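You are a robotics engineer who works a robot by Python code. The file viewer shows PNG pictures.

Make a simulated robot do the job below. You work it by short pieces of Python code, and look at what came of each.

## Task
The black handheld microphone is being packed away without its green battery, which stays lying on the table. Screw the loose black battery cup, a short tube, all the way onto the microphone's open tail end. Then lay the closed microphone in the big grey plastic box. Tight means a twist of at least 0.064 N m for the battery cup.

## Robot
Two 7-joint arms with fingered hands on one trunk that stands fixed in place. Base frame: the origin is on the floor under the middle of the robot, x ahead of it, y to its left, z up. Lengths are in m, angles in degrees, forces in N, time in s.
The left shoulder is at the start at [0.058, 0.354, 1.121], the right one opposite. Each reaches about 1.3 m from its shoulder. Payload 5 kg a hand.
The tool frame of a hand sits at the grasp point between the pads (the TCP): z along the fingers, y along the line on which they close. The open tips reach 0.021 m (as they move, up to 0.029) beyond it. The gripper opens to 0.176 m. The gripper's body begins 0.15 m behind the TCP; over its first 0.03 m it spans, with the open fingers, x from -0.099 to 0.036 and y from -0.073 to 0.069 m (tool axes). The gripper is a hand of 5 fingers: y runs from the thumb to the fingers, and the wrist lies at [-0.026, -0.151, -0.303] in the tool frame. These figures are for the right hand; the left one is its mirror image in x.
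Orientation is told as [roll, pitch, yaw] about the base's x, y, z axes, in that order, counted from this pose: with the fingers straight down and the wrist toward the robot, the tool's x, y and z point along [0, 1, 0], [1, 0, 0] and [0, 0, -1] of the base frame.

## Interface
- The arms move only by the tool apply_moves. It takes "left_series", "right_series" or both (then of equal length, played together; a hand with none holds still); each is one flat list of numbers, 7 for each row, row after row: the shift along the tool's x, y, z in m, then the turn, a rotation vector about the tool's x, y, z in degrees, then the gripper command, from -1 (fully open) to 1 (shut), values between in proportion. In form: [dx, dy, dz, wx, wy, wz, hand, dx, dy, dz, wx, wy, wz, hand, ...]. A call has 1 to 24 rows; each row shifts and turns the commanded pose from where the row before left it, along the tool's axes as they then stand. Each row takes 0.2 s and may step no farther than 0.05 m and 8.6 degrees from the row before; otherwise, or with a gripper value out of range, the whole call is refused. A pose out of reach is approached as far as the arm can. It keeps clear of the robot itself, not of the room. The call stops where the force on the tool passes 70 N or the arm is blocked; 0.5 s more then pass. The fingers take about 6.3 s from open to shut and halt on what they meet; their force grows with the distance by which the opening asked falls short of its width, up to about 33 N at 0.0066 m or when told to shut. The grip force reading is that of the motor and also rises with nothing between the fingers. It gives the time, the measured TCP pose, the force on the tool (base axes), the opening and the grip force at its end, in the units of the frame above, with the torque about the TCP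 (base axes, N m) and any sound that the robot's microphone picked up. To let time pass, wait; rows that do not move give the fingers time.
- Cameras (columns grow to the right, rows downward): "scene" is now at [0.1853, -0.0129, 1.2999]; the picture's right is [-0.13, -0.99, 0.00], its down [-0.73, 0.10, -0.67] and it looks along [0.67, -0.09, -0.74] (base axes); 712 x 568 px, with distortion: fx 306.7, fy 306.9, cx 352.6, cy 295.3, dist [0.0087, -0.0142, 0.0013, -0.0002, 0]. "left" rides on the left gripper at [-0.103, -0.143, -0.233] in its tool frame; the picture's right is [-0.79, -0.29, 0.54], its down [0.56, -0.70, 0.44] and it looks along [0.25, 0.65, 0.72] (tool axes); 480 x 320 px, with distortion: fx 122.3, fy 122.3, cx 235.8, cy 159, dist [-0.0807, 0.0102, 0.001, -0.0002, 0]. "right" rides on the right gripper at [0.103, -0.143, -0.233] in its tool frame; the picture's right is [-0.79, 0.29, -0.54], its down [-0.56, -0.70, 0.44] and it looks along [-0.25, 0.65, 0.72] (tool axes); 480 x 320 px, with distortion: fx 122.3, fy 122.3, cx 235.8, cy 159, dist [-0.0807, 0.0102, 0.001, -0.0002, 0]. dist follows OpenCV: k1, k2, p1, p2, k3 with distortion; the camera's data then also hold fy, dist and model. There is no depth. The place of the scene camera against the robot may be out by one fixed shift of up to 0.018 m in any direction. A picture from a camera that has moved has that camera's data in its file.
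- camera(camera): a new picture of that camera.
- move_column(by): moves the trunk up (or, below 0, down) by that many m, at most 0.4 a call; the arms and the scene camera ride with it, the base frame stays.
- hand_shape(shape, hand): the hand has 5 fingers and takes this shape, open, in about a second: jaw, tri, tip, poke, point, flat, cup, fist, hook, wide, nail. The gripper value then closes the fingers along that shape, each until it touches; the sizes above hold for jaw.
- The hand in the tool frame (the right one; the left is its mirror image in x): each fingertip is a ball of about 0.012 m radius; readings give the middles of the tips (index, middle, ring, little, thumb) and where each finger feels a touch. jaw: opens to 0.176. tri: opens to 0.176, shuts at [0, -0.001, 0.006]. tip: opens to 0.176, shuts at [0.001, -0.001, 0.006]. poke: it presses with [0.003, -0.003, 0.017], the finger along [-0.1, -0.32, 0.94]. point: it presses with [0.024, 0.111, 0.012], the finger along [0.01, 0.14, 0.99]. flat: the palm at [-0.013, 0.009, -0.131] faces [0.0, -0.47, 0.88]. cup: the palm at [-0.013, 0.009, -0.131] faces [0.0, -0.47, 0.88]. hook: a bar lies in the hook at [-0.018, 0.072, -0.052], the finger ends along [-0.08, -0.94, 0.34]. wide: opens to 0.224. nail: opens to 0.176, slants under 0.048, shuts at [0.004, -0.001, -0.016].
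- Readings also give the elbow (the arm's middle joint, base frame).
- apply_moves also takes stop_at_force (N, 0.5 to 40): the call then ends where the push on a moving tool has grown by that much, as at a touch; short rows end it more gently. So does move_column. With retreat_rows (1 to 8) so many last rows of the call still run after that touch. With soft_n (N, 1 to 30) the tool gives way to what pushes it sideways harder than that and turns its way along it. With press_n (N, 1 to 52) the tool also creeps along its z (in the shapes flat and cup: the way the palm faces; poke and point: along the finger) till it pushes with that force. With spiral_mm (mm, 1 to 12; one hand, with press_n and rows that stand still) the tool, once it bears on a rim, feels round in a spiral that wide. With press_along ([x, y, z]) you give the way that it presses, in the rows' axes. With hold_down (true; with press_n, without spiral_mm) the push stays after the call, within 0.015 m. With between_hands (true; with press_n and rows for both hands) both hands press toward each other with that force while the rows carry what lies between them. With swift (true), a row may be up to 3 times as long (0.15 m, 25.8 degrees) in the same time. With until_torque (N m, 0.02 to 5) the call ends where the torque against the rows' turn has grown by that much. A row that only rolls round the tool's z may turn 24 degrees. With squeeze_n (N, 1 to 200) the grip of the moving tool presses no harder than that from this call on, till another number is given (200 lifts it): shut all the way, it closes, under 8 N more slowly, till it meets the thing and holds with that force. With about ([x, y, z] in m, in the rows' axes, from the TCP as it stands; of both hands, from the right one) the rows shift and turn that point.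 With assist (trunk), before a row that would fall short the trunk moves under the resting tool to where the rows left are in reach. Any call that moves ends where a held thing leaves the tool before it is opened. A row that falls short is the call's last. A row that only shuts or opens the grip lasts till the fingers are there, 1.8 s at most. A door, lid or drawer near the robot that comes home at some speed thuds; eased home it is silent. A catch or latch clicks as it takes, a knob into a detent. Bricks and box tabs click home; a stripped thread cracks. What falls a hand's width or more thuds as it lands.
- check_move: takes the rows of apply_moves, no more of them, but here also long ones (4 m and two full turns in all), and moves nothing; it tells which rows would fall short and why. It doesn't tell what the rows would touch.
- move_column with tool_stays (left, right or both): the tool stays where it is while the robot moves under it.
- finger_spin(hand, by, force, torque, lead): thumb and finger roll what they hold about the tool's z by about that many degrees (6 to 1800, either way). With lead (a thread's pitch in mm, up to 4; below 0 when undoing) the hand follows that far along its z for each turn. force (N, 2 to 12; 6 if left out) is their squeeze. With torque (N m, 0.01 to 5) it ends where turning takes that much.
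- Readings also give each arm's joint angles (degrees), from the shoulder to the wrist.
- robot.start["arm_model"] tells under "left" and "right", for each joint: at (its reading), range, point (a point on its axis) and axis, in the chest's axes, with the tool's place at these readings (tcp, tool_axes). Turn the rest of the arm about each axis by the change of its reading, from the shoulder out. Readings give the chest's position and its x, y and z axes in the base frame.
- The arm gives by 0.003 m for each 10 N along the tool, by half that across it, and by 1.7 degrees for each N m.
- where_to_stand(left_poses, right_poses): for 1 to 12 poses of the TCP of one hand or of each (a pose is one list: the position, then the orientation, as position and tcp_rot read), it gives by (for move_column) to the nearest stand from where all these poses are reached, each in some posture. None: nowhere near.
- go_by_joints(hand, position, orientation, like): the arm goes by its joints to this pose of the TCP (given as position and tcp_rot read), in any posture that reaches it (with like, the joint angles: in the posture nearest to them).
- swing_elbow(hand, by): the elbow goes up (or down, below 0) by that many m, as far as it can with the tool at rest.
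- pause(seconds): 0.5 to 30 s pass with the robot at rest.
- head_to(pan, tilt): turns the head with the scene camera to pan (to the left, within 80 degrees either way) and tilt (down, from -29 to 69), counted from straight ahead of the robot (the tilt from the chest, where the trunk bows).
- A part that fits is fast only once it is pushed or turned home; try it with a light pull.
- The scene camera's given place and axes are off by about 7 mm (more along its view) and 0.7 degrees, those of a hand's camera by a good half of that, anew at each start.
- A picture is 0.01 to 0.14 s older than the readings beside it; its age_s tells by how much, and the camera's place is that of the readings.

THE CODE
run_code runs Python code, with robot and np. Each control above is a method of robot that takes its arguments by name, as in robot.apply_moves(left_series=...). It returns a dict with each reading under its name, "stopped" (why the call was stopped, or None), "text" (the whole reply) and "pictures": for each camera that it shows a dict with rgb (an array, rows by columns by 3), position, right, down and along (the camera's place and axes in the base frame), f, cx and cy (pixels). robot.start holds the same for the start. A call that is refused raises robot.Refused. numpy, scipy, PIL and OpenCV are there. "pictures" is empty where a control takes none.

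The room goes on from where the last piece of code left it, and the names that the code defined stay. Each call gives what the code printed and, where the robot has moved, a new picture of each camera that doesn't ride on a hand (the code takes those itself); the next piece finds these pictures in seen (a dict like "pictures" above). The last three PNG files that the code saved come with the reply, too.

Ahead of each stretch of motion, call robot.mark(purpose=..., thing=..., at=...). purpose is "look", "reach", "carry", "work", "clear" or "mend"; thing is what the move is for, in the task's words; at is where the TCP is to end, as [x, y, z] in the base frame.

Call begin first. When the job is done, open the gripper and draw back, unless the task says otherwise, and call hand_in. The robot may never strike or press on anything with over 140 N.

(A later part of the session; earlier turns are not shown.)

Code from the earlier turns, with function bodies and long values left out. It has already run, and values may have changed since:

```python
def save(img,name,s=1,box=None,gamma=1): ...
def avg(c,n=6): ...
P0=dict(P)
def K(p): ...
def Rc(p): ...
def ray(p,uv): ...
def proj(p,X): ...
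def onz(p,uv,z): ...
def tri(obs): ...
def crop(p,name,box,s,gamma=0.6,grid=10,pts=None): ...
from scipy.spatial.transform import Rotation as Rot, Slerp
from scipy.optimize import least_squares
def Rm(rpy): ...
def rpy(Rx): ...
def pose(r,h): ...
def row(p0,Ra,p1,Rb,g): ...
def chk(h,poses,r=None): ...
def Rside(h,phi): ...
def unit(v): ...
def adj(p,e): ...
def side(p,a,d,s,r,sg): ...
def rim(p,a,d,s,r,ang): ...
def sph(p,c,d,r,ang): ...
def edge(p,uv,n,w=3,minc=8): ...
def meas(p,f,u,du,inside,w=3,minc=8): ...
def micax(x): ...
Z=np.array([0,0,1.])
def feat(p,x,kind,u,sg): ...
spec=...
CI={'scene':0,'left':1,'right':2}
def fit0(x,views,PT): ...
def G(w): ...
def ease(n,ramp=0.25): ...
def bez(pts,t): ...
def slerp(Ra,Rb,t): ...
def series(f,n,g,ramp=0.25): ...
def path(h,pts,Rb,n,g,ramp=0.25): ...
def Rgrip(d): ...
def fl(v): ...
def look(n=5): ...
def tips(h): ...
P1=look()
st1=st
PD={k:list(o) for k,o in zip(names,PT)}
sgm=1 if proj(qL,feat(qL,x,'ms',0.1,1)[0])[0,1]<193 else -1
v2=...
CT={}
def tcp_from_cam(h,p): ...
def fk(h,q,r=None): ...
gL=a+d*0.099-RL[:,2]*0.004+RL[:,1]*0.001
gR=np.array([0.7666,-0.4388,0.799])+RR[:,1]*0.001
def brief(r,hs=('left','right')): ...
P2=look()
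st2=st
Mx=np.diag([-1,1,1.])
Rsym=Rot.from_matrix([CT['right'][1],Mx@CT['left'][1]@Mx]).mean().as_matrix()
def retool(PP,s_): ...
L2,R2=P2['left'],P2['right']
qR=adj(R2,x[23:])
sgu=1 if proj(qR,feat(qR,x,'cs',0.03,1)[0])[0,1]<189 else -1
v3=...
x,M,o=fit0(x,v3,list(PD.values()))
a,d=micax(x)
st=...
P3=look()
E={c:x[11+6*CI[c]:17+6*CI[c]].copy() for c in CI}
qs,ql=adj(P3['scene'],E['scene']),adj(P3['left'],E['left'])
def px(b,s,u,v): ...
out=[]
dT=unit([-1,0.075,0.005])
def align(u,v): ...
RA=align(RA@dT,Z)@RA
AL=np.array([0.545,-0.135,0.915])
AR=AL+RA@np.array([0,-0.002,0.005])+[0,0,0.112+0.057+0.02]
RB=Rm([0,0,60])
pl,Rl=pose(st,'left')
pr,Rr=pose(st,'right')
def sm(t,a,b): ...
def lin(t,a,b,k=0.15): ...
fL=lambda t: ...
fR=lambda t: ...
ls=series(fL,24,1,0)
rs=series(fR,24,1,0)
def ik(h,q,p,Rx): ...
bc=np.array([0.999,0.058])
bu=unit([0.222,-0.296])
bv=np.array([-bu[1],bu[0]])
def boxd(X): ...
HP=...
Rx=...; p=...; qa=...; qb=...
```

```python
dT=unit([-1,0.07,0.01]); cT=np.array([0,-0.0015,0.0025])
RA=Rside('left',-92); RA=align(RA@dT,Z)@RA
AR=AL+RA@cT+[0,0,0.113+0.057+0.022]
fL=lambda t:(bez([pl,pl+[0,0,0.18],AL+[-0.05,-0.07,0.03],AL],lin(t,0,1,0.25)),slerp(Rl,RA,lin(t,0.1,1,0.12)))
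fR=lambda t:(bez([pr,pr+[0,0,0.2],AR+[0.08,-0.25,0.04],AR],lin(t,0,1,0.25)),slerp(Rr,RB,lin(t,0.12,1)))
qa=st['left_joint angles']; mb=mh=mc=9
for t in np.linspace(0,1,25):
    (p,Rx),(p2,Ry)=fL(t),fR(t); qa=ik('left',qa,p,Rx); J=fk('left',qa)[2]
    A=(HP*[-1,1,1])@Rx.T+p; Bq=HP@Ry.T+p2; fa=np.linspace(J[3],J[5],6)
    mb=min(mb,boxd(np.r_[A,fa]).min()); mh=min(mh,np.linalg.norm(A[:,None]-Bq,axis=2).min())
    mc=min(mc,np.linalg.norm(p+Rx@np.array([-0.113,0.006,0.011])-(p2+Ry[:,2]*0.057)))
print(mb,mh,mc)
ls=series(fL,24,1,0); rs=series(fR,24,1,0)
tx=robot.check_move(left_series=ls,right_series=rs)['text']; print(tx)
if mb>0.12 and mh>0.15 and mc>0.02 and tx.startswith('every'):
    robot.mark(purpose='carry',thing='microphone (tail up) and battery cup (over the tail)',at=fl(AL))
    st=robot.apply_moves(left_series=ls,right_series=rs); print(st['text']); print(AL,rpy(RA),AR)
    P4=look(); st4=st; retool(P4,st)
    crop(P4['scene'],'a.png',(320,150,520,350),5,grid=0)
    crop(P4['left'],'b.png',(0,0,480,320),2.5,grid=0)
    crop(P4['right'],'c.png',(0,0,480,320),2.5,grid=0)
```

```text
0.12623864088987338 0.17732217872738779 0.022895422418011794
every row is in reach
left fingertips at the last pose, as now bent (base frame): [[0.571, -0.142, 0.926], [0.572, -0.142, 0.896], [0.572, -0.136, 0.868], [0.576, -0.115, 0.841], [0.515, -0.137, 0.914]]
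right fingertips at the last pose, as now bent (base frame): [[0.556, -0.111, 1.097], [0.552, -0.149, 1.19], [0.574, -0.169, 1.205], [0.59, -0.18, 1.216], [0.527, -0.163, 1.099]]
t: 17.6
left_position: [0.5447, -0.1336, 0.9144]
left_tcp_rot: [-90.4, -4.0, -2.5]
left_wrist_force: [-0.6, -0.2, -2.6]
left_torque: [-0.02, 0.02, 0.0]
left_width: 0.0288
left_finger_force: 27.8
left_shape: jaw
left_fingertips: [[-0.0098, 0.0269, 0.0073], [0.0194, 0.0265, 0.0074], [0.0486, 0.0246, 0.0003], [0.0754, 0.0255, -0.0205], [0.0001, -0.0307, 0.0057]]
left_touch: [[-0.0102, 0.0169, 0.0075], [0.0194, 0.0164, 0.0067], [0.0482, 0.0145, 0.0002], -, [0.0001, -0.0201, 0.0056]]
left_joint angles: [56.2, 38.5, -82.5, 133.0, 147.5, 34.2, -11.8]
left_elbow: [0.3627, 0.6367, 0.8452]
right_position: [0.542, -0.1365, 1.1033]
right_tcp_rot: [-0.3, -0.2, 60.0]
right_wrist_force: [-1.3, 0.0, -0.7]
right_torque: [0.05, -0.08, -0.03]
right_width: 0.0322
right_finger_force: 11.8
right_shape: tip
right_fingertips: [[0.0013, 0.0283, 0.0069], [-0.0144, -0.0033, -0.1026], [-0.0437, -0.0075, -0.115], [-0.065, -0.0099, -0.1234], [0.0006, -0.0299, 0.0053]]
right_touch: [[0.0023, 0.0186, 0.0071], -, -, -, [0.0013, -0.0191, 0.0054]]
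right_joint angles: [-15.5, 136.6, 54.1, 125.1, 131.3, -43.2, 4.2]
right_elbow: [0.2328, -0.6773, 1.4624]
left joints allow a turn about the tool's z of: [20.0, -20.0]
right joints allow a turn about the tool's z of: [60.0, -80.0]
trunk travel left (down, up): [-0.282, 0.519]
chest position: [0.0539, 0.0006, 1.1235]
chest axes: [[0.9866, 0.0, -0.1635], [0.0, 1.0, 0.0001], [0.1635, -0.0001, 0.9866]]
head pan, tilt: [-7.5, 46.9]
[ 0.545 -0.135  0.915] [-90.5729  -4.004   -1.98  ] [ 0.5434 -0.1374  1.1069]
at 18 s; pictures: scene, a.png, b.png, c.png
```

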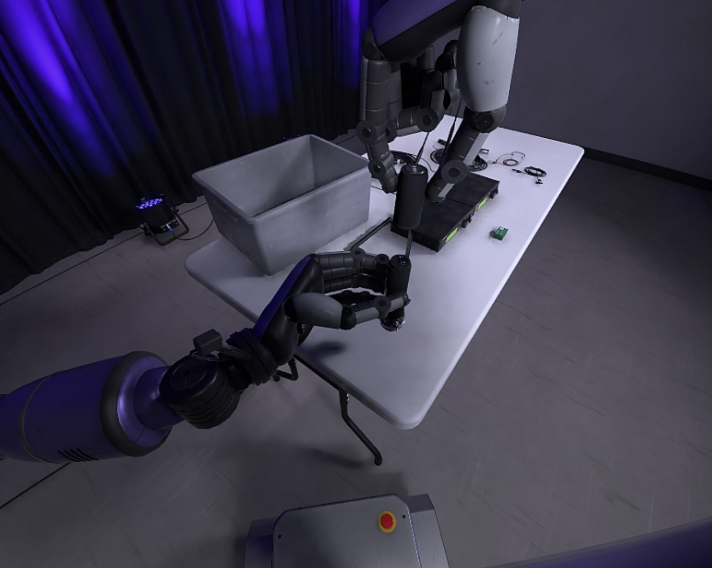

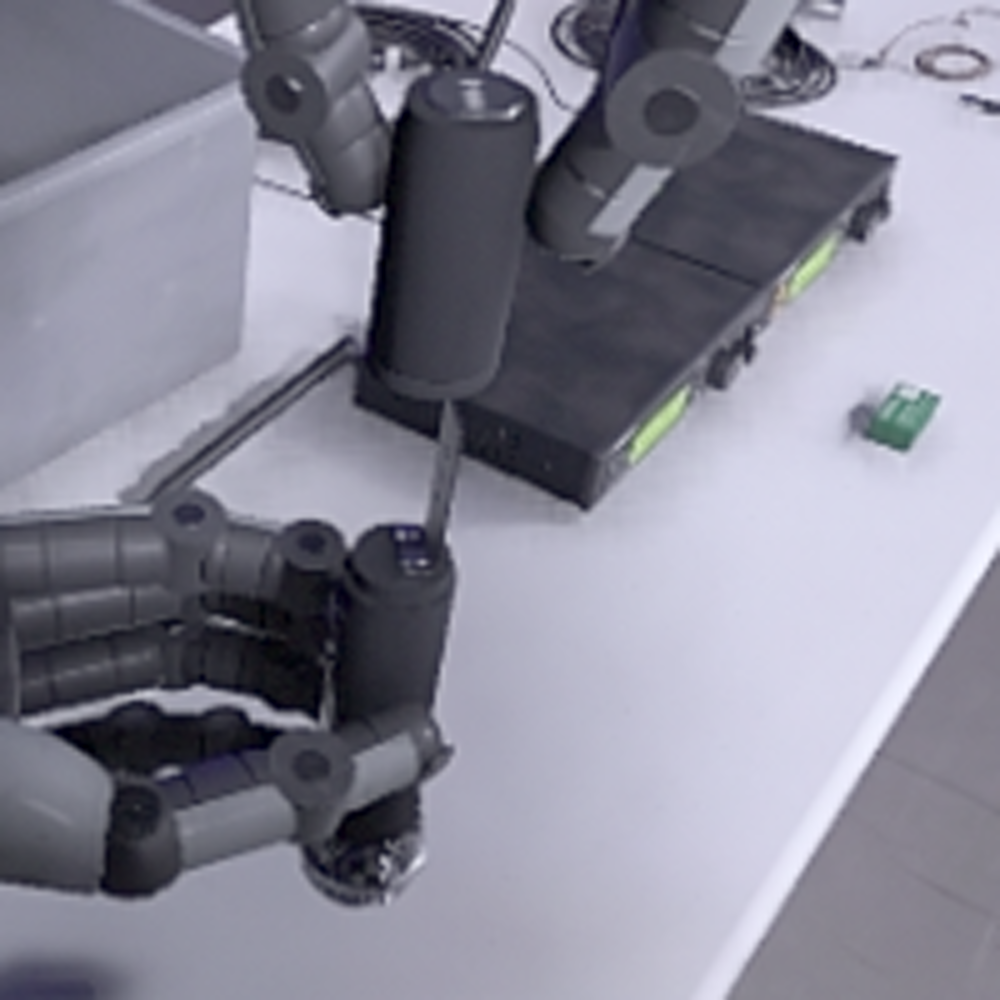

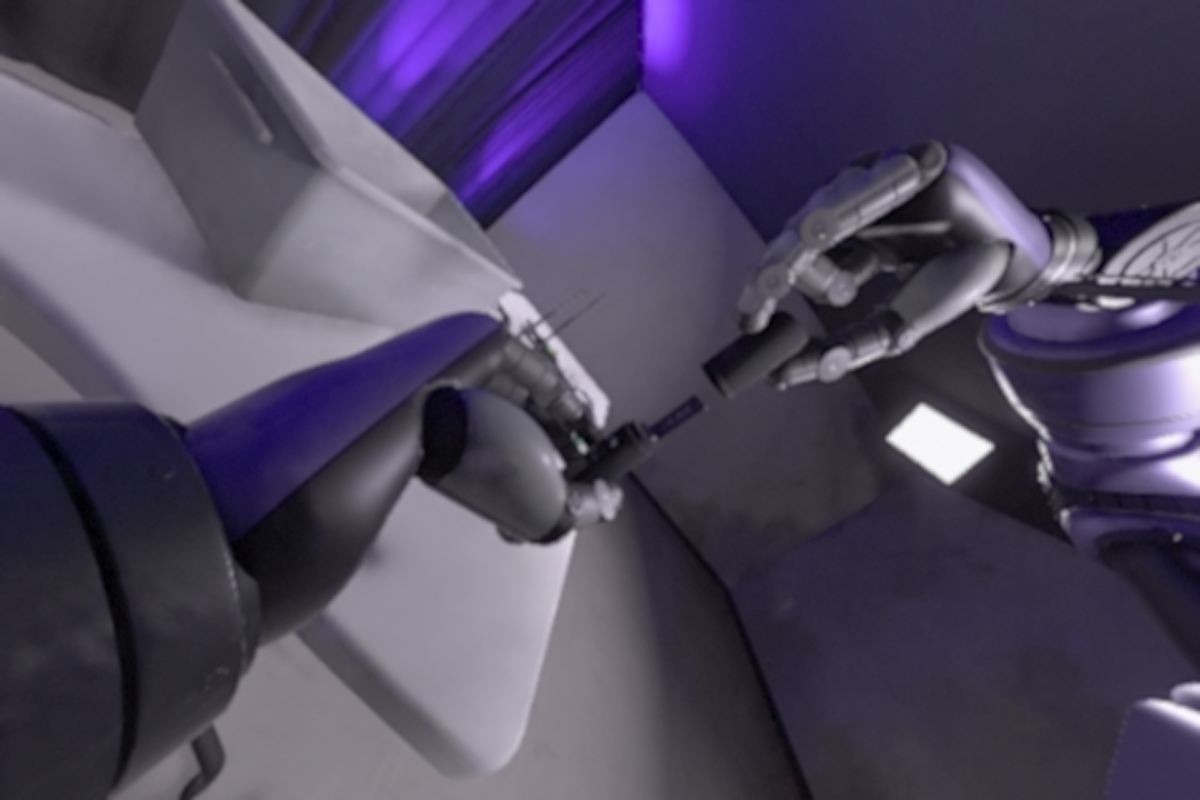

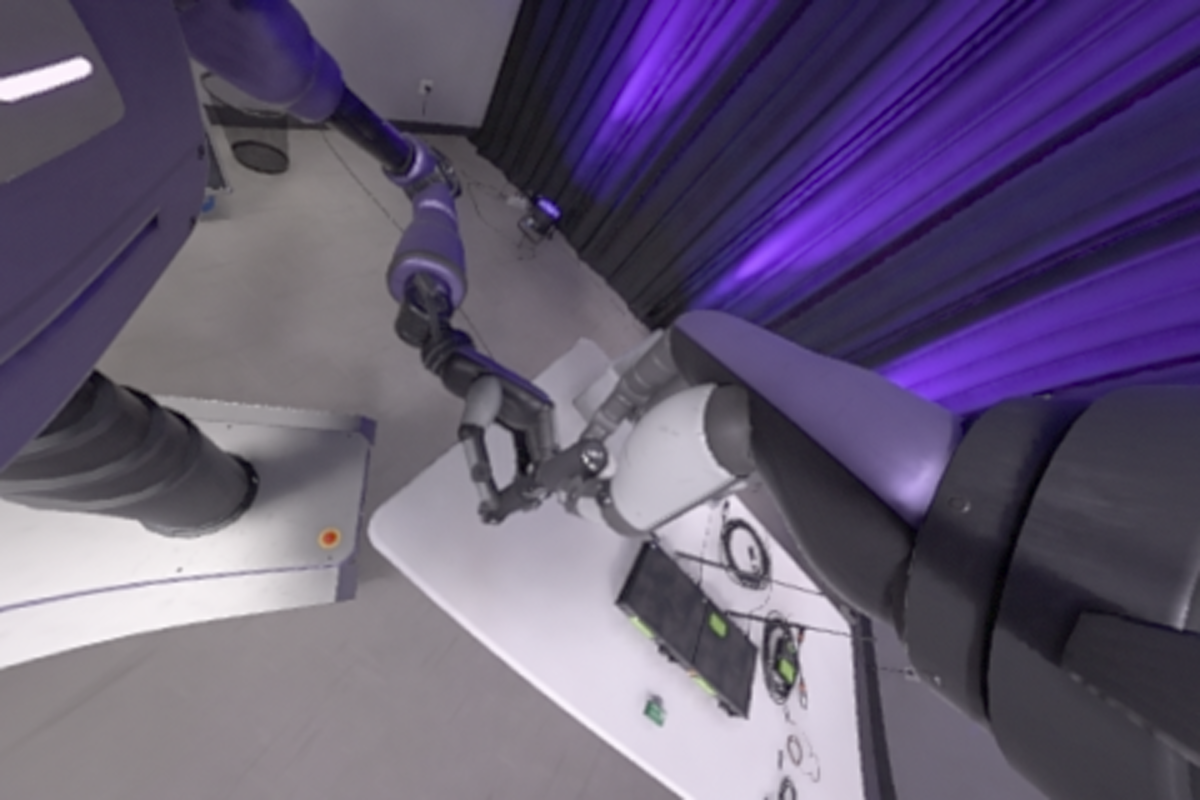

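```python
P4={'scene':avg('scene',6),'left':avg('left',20),'right':avg('right',10)}; retool(P4,st)
def crop2(p,name,box,s,lo=0,hi=120,gamma=0.8,pts=None,grid=0):
    q=dict(p); q['rgb']=np.clip((p['rgb']-lo)/(hi-lo),0,1)*255; crop(q,name,box,s,gamma,grid,pts)
p,Rx=pose(st,'left'); p2,Ry=pose(st,'right')
# y: mic shoulder centre(3), tilt(2), cup mouth centre(3), tilt(2), neck length, neck radius, tray azimuth
dm=Rx@dT
y=np.r_[p+Rx@cT+dm*0.047,dm[:2],p2+Ry@[0.0005,-0.001,0.057],-Ry[:2,2],0.010,0.0155,np.arctan2(Rx[1,2],Rx[0,2])]
def ax(t): return unit([t[0],t[1],1])
def trayfr(y):
    d=ax(y[3:5]); n=np.array([np.cos(y[12]),np.sin(y[12]),0]); n=unit(n-d*(n@d)); return d,n,np.cross(d,n)
def model(q,y):
    d,n,w=trayfr(y); e=ax(y[8:10]); X=[]
    X+=[side(q,y[:3],d,s,0.018,sg) for s in np.arange(-0.12,0.001,0.006) for sg in(1,-1)]
    X+=[rim(q,y[:3],d,0,0.018,t) for t in range(-90,91,15)]+[rim(q,y[:3],d,y[10],y[11],t) for t in range(0,360,15)]
    X+=[sph(q,y[:3]-d*0.146,d,0.0232,t) for t in range(90,271,15)]
    X+=[y[:3]+d*s+n*0.008+w*sg*0.0083 for s in np.linspace(0.015,0.0653,9) for sg in(1,-1)]
    X+=[side(q,y[5:8],e,s,0.0178,sg) for s in np.arange(0,0.07,0.006) for sg in(1,-1)]+[rim(q,y[5:8],e,0,0.0178,t) for t in range(-90,91,15)]+[rim(q,y[5:8],e,0.075,0.014,t) for t in range(0,360,20)]
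    return np.array(X)
BX={'scene':((370,155,450,340),7),'left':((222,115,332,205),11),'right':((185,160,255,220),14)}
def show(PP,y,BX=BX,ov=True):
    for c,n in zip(CI,['a.png','b.png','c.png']):
        q=adj(PP[c],E[c]); crop2(q,n,*BX[c],hi={'scene':110,'left':90,'right':160}[c],pts=proj(q,model(q,y)) if ov else None,grid=0 if ov else 10)
print(y); show(P4,y)
```

```text
[ 0.5431 -0.1362  0.9613 -0.0001 -0.003   0.5414 -0.1371  1.0463 -0.0063 -0.0004  0.01    0.0155 -1.6149]
at 18 s; pictures: a.png, b.png, c.png
```

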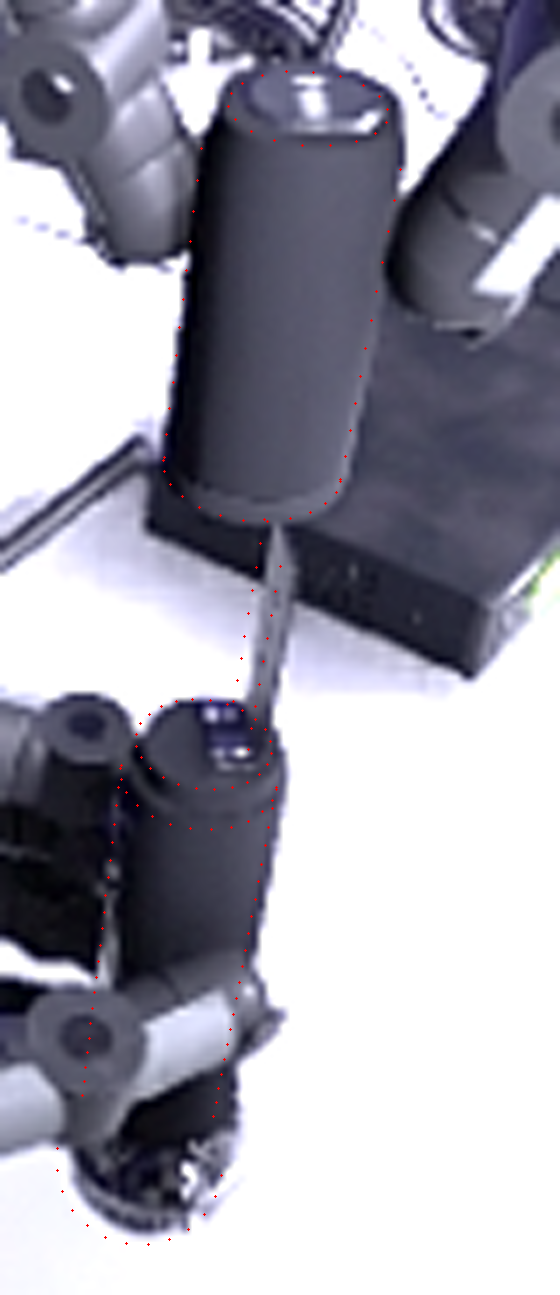

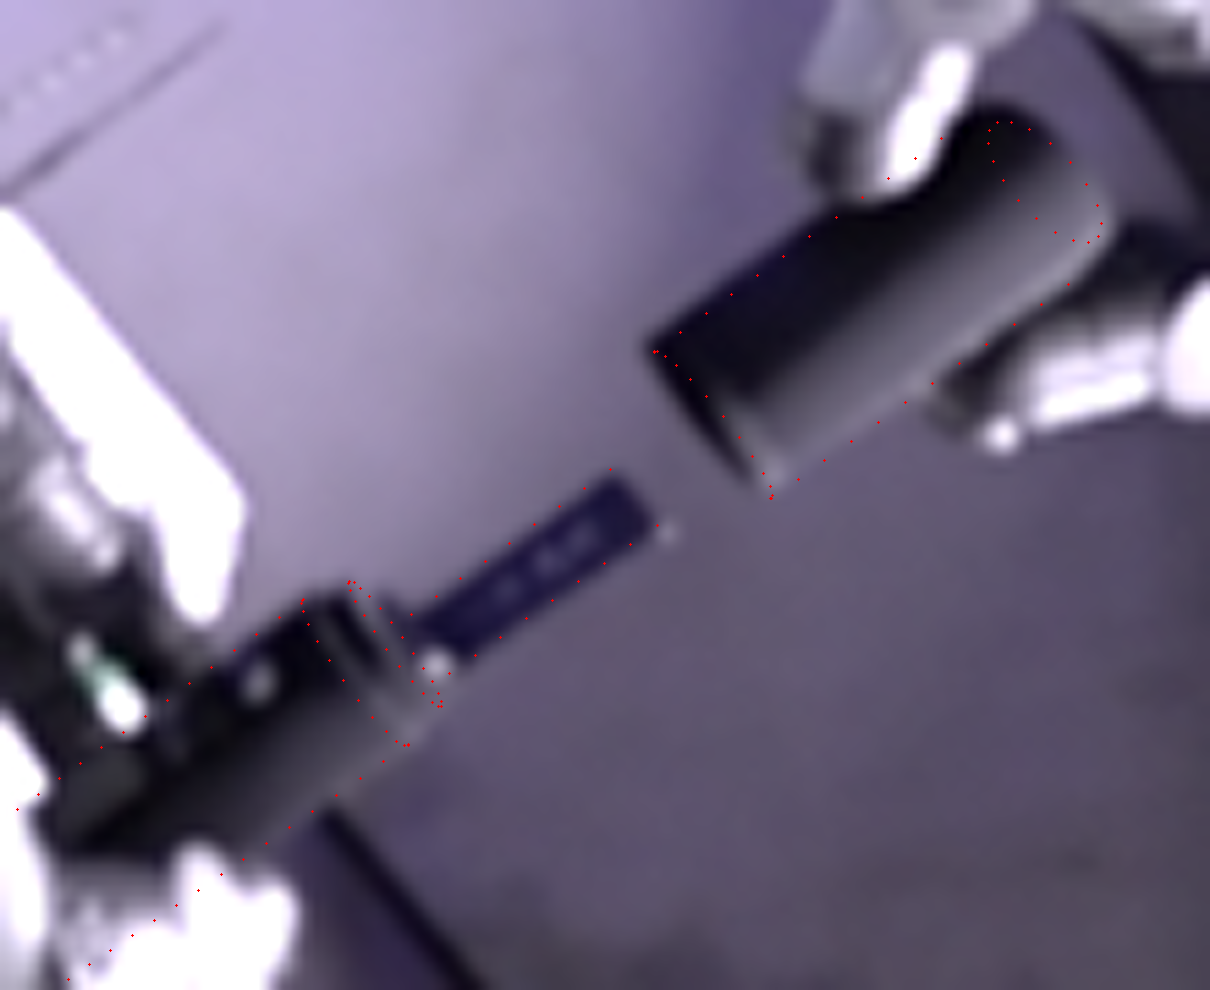

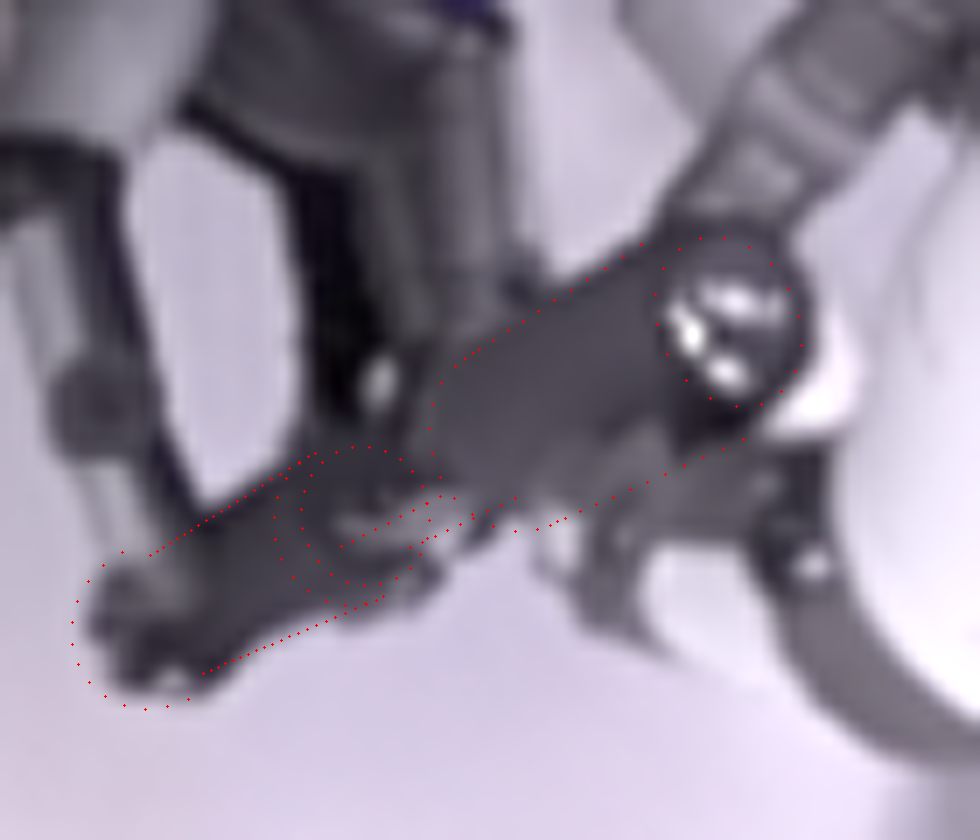

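```python
crop2(P4['scene'],'a.png',(375,220,430,300),14,hi=140,gamma=0.7,grid=5)
crop2(P4['scene'],'b.png',(380,158,440,238),14,hi=140,gamma=0.7,grid=5)
crop2(P4['left'],'c.png',(235,135,310,195),16,hi=90,gamma=0.9,grid=5)
```

```text
at 18 s; pictures: a.png, b.png, c.png
```

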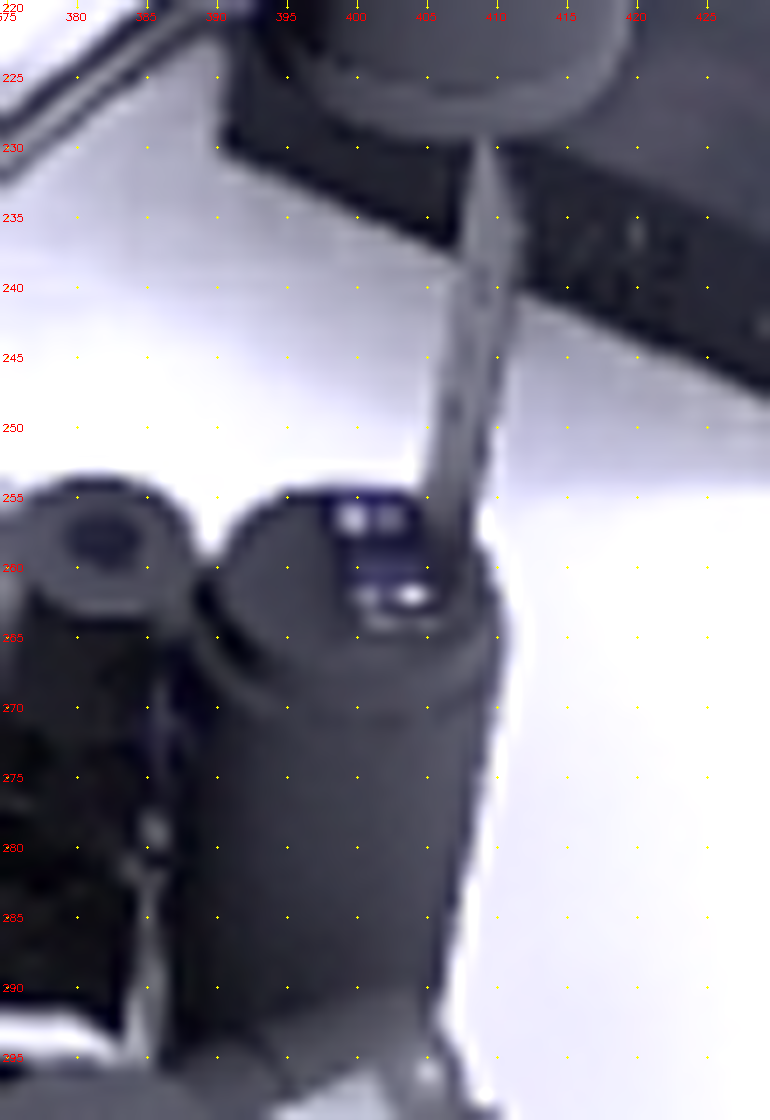

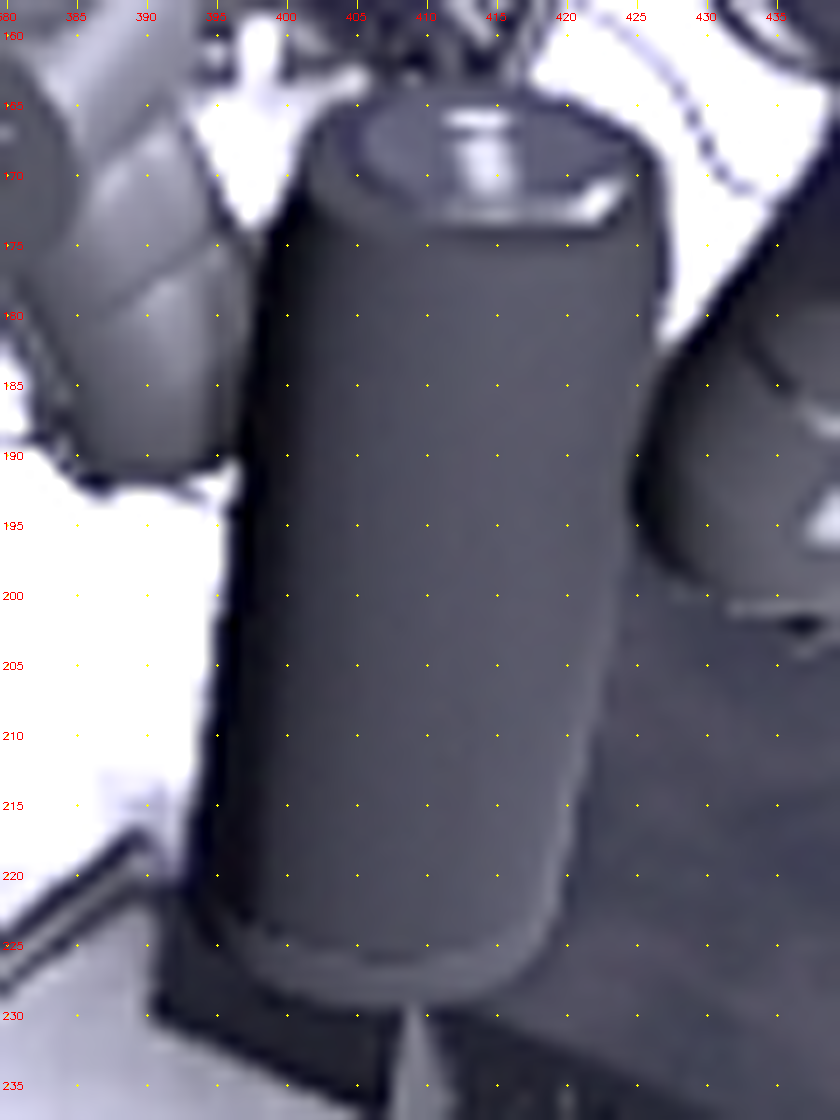

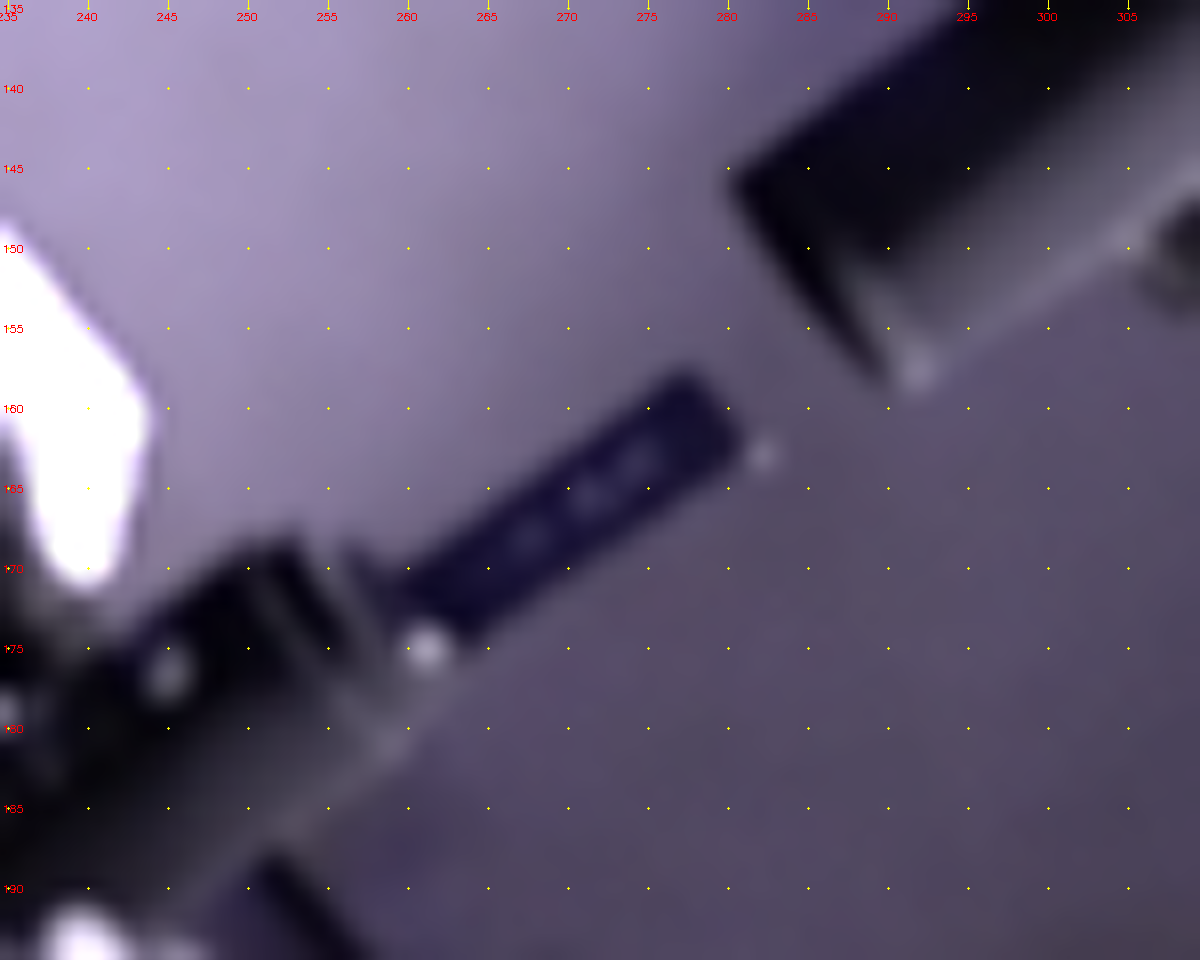

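```python
def seg(p,a,b,n,bright,w=1.5,minc=2):
    a,b=np.array(a,float),np.array(b,float); t=unit(b-a); nn=np.array([t[1],-t[0]])
    if nn@np.array(bright)<0: nn=-nn
    o=[edge(p,u,nn,w,minc) for u in np.linspace(a,b,n)]; return np.array([e for e in o if e is not None])
def arc(p,c,pts,pol=1,w=1.5,minc=2):
    o=[edge(p,np.array(u,float),pol*unit(np.array(u)-c),w,minc) for u in pts]; return np.array([e for e in o if e is not None])
def curve(q,y,kind,sg):
    d,n,w=trayfr(y); e=ax(y[8:10]); rb,rc,to,tw=y[13:17]
    if kind=='ms': return [side(q,y[:3],d,s,rb,sg) for s in np.linspace(-0.13,0.02,7)]
    if kind=='cs': return [side(q,y[5:8],e,s,rc,sg) for s in np.linspace(-0.02,0.09,7)]
    if kind=='cr': return [rim(q,y[5:8],e,0,rc-0.0004,t) for t in range(0,361,12)]
    if kind=='nk': return [rim(q,y[:3],d,y[10],y[11],t) for t in range(0,361,12)]
    if kind=='sh': return [rim(q,y[:3],d,0,rb-0.0004,t) for t in range(-96,97,12)]
    if kind=='mb': return [sph(q,y[:3]-d*y[17],d,0.0232,t) for t in range(0,361,12)]
    if kind=='tf': return [y[:3]+d*s+n*to+w*sg*tw for s in np.linspace(0,0.08,5)]
    if kind=='tb': return [y[:3]+d*s+n*(to+y[18])+w*sg*tw for s in np.linspace(0,0.08,5)]
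    if kind=='te': return [y[:3]+d*(0.2113-y[17])+n*to+w*s for s in (-0.02,0.02)]
def cdist(C,U):
    A=C[:-1];D=C[1:]-A; t=np.clip(((U[:,None]-A)*D).sum(2)/(D*D).sum(1),0,1); V=U[:,None]-A-t[...,None]*D
    i=np.linalg.norm(V,axis=2).argmin(1); v=V[np.arange(len(U)),i]; Dn=D[i]/np.linalg.norm(D[i],axis=1)[:,None]
    return v[:,0]*Dn[:,1]-v[:,1]*Dn[:,0]
def fit1(PP,OB,y0,sig):
    Q={c:adj(PP[c],E[c]) for c in CI}; O=[]
    for c,k,U,s in OB:
        if len(U)==0: print('none',c,k); continue
        sg=min((1,-1),key=lambda g:np.abs(cdist(proj(Q[c],curve(Q[c],y0,k,g)),U)).mean()); O.append((c,k,sg,U,s))
    n=len(y0)
    def parts(v): return [cdist(proj(Q[c],curve(Q[c],v[:n],k,sg))+v[n+2*CI[c]:n+2*CI[c]+2]*1000,U) for c,k,sg,U,s in O]
    def res(v): return np.concatenate([r/o[4] for r,o in zip(parts(v),O)]+[(v[:n]-y0)/sig,v[n:]*1000/0.6])
    o=least_squares(res,np.r_[y0,np.zeros(6)],x_scale=0.001,loss='soft_l1')
    for r,oo in zip(parts(o.x),O): print(oo[:3],len(r),r.mean().round(2),r.std().round(2))
    print('shift',o.x[n:]*1000); print('sd',np.sqrt(np.diag(np.linalg.inv(o.jac.T@o.jac)))[:n])
    return o.x[:n]
def report(y):
    d,n,w=trayfr(y); v=y[5:8]-y[:3]; print(y); print('tilt mic',np.degrees(y[3:5]),'cup',np.degrees(y[8:10]),'gap to shoulder',v@d,'offset',v-d*(v@d))
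S4,L4,R4=[P4[c] for c in CI]
cb=np.array([391.6,319.5])
OBm=[('scene','ms',seg(S4,(410.2,269),(406.3,290),10,(1,0)),.3),
('scene','ms',seg(S4,(386.3,287),(385.7,293),3,(-1,0)),1.),
('scene','nk',arc(S4,(399,261),[(390.7,258),(391.7,256.6),(393,255.5),(394.5,254.8),(396,254.3),(397.5,254.1),(409,259)]),.3),
('scene','nk',arc(S4,(399,261),[(390,262),(391,264),(393,266)],-1),.5),
('scene','mb',arc(S4,cb,[cb+11.3*np.array([np.cos(t),np.sin(t)]) for t in np.radians([0,20,40,60,80,100,120,140,160])],1,2),.6),
('scene','tf',seg(S4,(406.9,240),(404.9,253),7,(-1,0)),.3),
('scene','tb',seg(S4,(411.4,242),(408.8,255),7,(1,0)),.3),
('left','tf',seg(L4,(262,168.5),(276,158.2),8,(0,-1)),.25),
('left','tf',seg(L4,(266,173.5),(279,164.3),8,(0,1)),.25),
('left','te',seg(L4,(278.7,158.8),(280.3,161),3,(1,0)),.3),
('left','ms',seg(L4,(245,172),(248.5,169.2),3,(0,-1)),.25),
('left','ms',seg(L4,(254,186),(258,183),3,(0,-1),minc=0.7),.5),
('left','ms',seg(L4,(246.5,191),(248.5,189.5),2,(0,-1),minc=0.7),.5),
('left','sh',seg(L4,(250.5,171),(254,177.5),4,(1,0),w=1),.5),
('right','ms',seg(R4,(200,195),(204,192.7),3,(0,-1)),.4),
('right','ms',seg(R4,(202.5,206),(206.5,204.3),3,(0,1)),.4)]
OBc=[('scene','cs',seg(S4,(395.7,195),(392.9,218),10,(-1,0)),.3),
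('scene','cs',seg(S4,(423.3,205),(419.5,222),8,(-1,0)),.3),
('scene','cs',seg(S4,(427.1,179),(426.8,180.5),2,(1,0)),.5),
('scene','cr',arc(S4,(406,215),[(398,227.4),(400,228.3),(402,229),(404,229.3),(406,229.4),(412,229),(414,228.3),(417,226.7)],-1),.3),
('left','cs',seg(L4,(282.5,143.7),(295,134.4),8,(0,-1)),.25),
('left','cs',seg(L4,(295,157),(303,151.5),6,(0,-1),minc=0.7),.4),
('left','cs',seg(L4,(308,148),(318,140.5),6,(0,-1)),.4),
('left','cr',seg(L4,(281.7,150),(288,157.5),5,(-1,0)),.3),
('right','cs',seg(R4,(225,179.8),(229,177.5),3,(0,-1)),.4)]
y0=np.r_[y[:13],0.018,0.0178,0.008,0.0083,0.146,0.002]
sig=np.array([.004]*3+[.05]*2+[.004]*3+[.05]*2+[.003,.002,.08,.0004,.0004,.001,.0004,.003,.001])
y4=fit1(P4,OBm+OBc,y0,sig); report(y4); show(P4,y4)
```

```text
('scene', 'ms', 1) 10 0.01 0.11
('scene', 'ms', -1) 3 -0.89 0.44
('scene', 'nk', 1) 7 -0.01 0.11
('scene', 'nk', 1) 3 -0.02 0.09
('scene', 'mb', 1) 9 0.31 0.58
('scene', 'tf', 1) 7 -0.08 0.16
('scene', 'tb', -1) 7 0.01 0.21
('left', 'tf', 1) 8 0.05 0.08
('left', 'tf', -1) 8 0.03 0.09
('left', 'te', 1) 3 0.06 0.02
('left', 'ms', -1) 3 -0.03 0.03
('left', 'ms', 1) 3 -0.6 0.13
('left', 'ms', 1) 2 -1.0 0.26
('left', 'sh', 1) 4 -0.01 0.12
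('right', 'ms', -1) 3 0.25 0.04
('right', 'ms', 1) 3 0.12 0.2
('scene', 'cs', -1) 10 -0.04 0.14
('scene', 'cs', 1) 8 0.01 0.16
('scene', 'cs', 1) 2 0.78 0.12
('scene', 'cr', 1) 8 -0.03 0.11
('left', 'cs', -1) 8 0.09 0.06
('left', 'cs', 1) 6 -0.22 0.12
('left', 'cs', 1) 6 -0.05 0.14
('left', 'cr', 1) 5 -0.07 0.16
('right', 'cs', -1) 3 -0.28 0.07
shift [ 0.9164 -0.3325  0.167  -0.4487 -0.2531 -0.6836]
sd [0.0012 0.0014 0.0012 0.0057 0.0052 0.0012 0.0013 0.0009 0.0136 0.0113 0.0009 0.0003 0.0465 0.0002 0.0001 0.0006 0.0002 0.0007 0.0006]
[ 0.5425 -0.137   0.961  -0.0167  0.0053  0.5425 -0.1366  1.0445 -0.0063 -0.0059  0.0102  0.0162 -1.5823  0.0185  0.0189  0.0085  0.0083  0.1458
  0.0018]
tilt mic [-0.9555  0.3047] cup [-0.3617 -0.3358] gap to shoulder 0.08350646674236563 offset [ 0.0014 -0.0001  0.    ]
at 18 s; pictures: a.png, b.png, c.png
```

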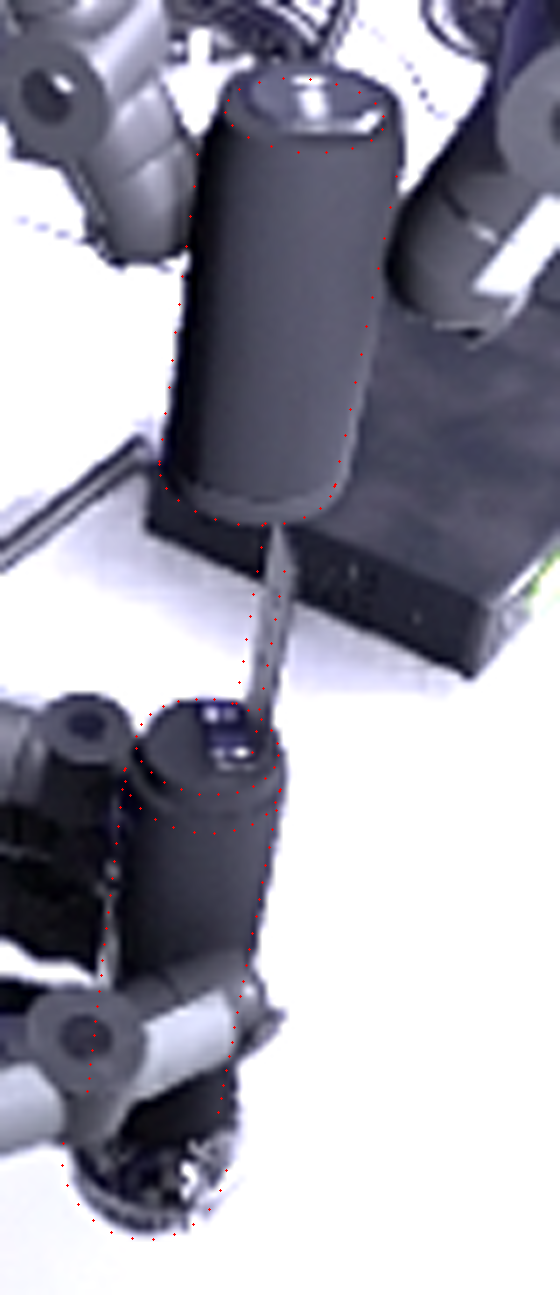

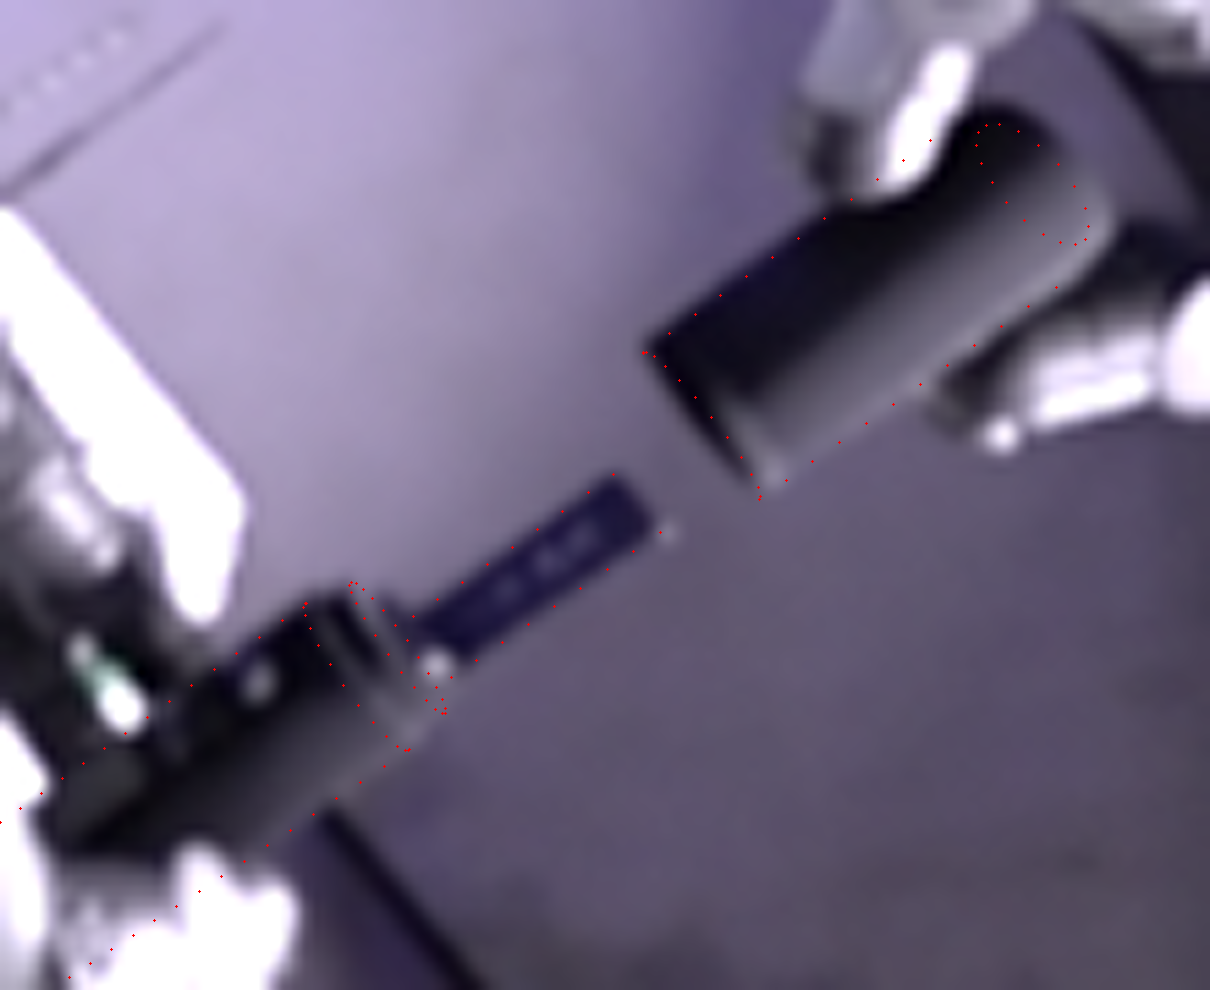

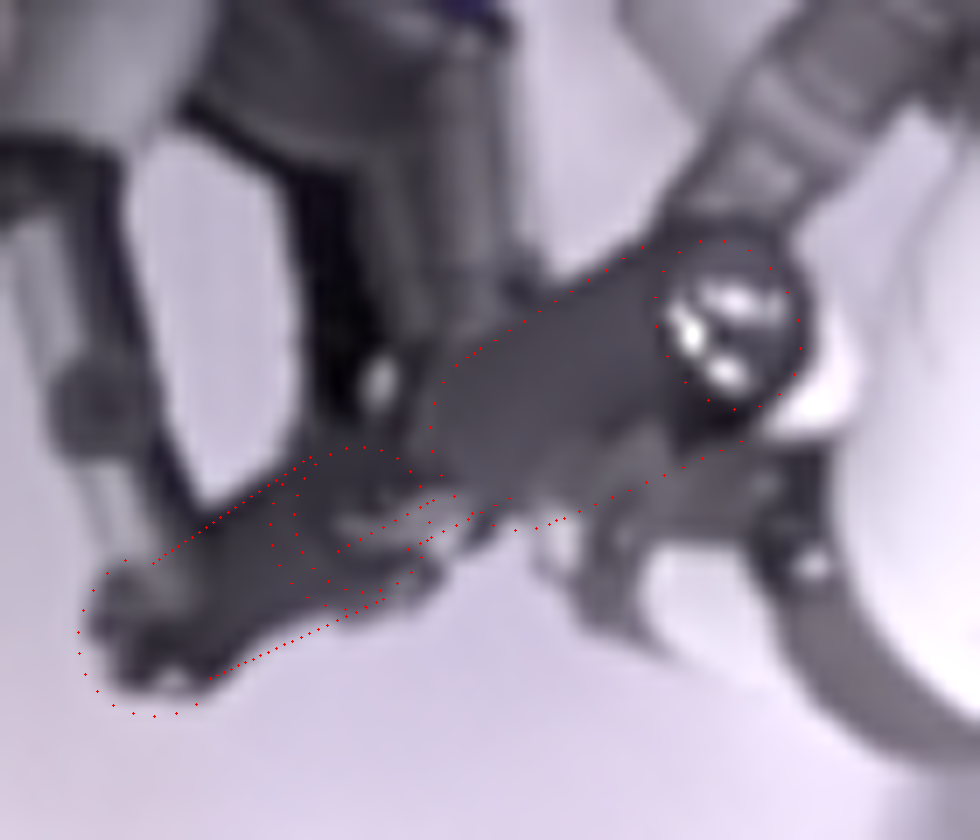

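```python
p2,Ry=pose(st,'right'); d4=ax(y4[3:5])
dR=Rot.from_rotvec(0.6*np.cross(ax(y4[8:10]),d4)).as_matrix()
mouth=y4[:3]+d4*(y4[10]+0.005)
tg=mouth+dR@(p2-y4[5:8]); print(tg,tg-p2)
robot.mark(purpose='carry',thing='battery cup onto the microphone tail',at=fl(tg))
st=robot.apply_moves(right_series=path('right',[tg],dR@Ry,16,1,0.15),stop_at_force=3); brief(st)
P5={'scene':avg('scene',6),'left':avg('left',20),'right':avg('right',8)}; retool(P5,st); st5=st
crop2(P5['scene'],'a.png',(370,205,440,300),12,hi=140,gamma=0.7,grid=5)
crop2(P5['left'],'b.png',(230,135,305,200),16,hi=90,gamma=0.9,grid=5)
crop2(P5['right'],'c.png',(190,165,250,215),16,hi=160,gamma=0.9,grid=5)
```

```text
[ 0.5414 -0.1364  1.035 ] [-0.0006  0.0001 -0.0683]
t 21.3 stopped None
  left_position [0.545, -0.1335, 0.9143]
  left_tcp_rot [-90.4, -4.0, -2.6]
  left_wrist_force [0.7, -0.6, -1.6]
  left_torque [-0.01, -0.02, -0.04]
  left_width 0.0289
  left_finger_force 27.7
  left_fingertips [[-0.0098, 0.0269, 0.0073], [0.0196, 0.026, 0.0075], [0.0476, 0.0246, 0.0006], [0.0754, 0.0255, -0.0205], [0.0001, -0.0307, 0.0057]]
  left_touch [[-0.0095, 0.017, 0.0069], [0.0182, 0.0153, 0.0064], [0.0477, 0.0147, 0.0008], None, [0.0, -0.0206, 0.0049]]
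  left_joint angles [56.0, 38.5, -82.5, 132.8, 147.3, 34.1, -11.7]
  right_position [0.5428, -0.1359, 1.0358]
  right_tcp_rot [-0.6, 0.2, 60.0]
  right_wrist_force [-0.3, 0.1, -0.1]
  right_torque [0.01, 0.04, 0.03]
  right_width 0.0328
  right_finger_force 12.1
  right_fingertips [[0.0005, 0.0288, 0.0065], [-0.0144, -0.0033, -0.1026], [-0.0437, -0.0075, -0.115], [-0.065, -0.0099, -0.1234], [0.0009, -0.0287, 0.0038]]
  right_touch [[0.0022, 0.0192, 0.0068], None, None, None, [0.0018, -0.0179, 0.005]]
  right_joint angles [-19.1, 137.0, 51.1, 130.1, 121.8, -36.9, 10.0]
at 21 s; pictures: scene, a.png, b.png, c.png
```

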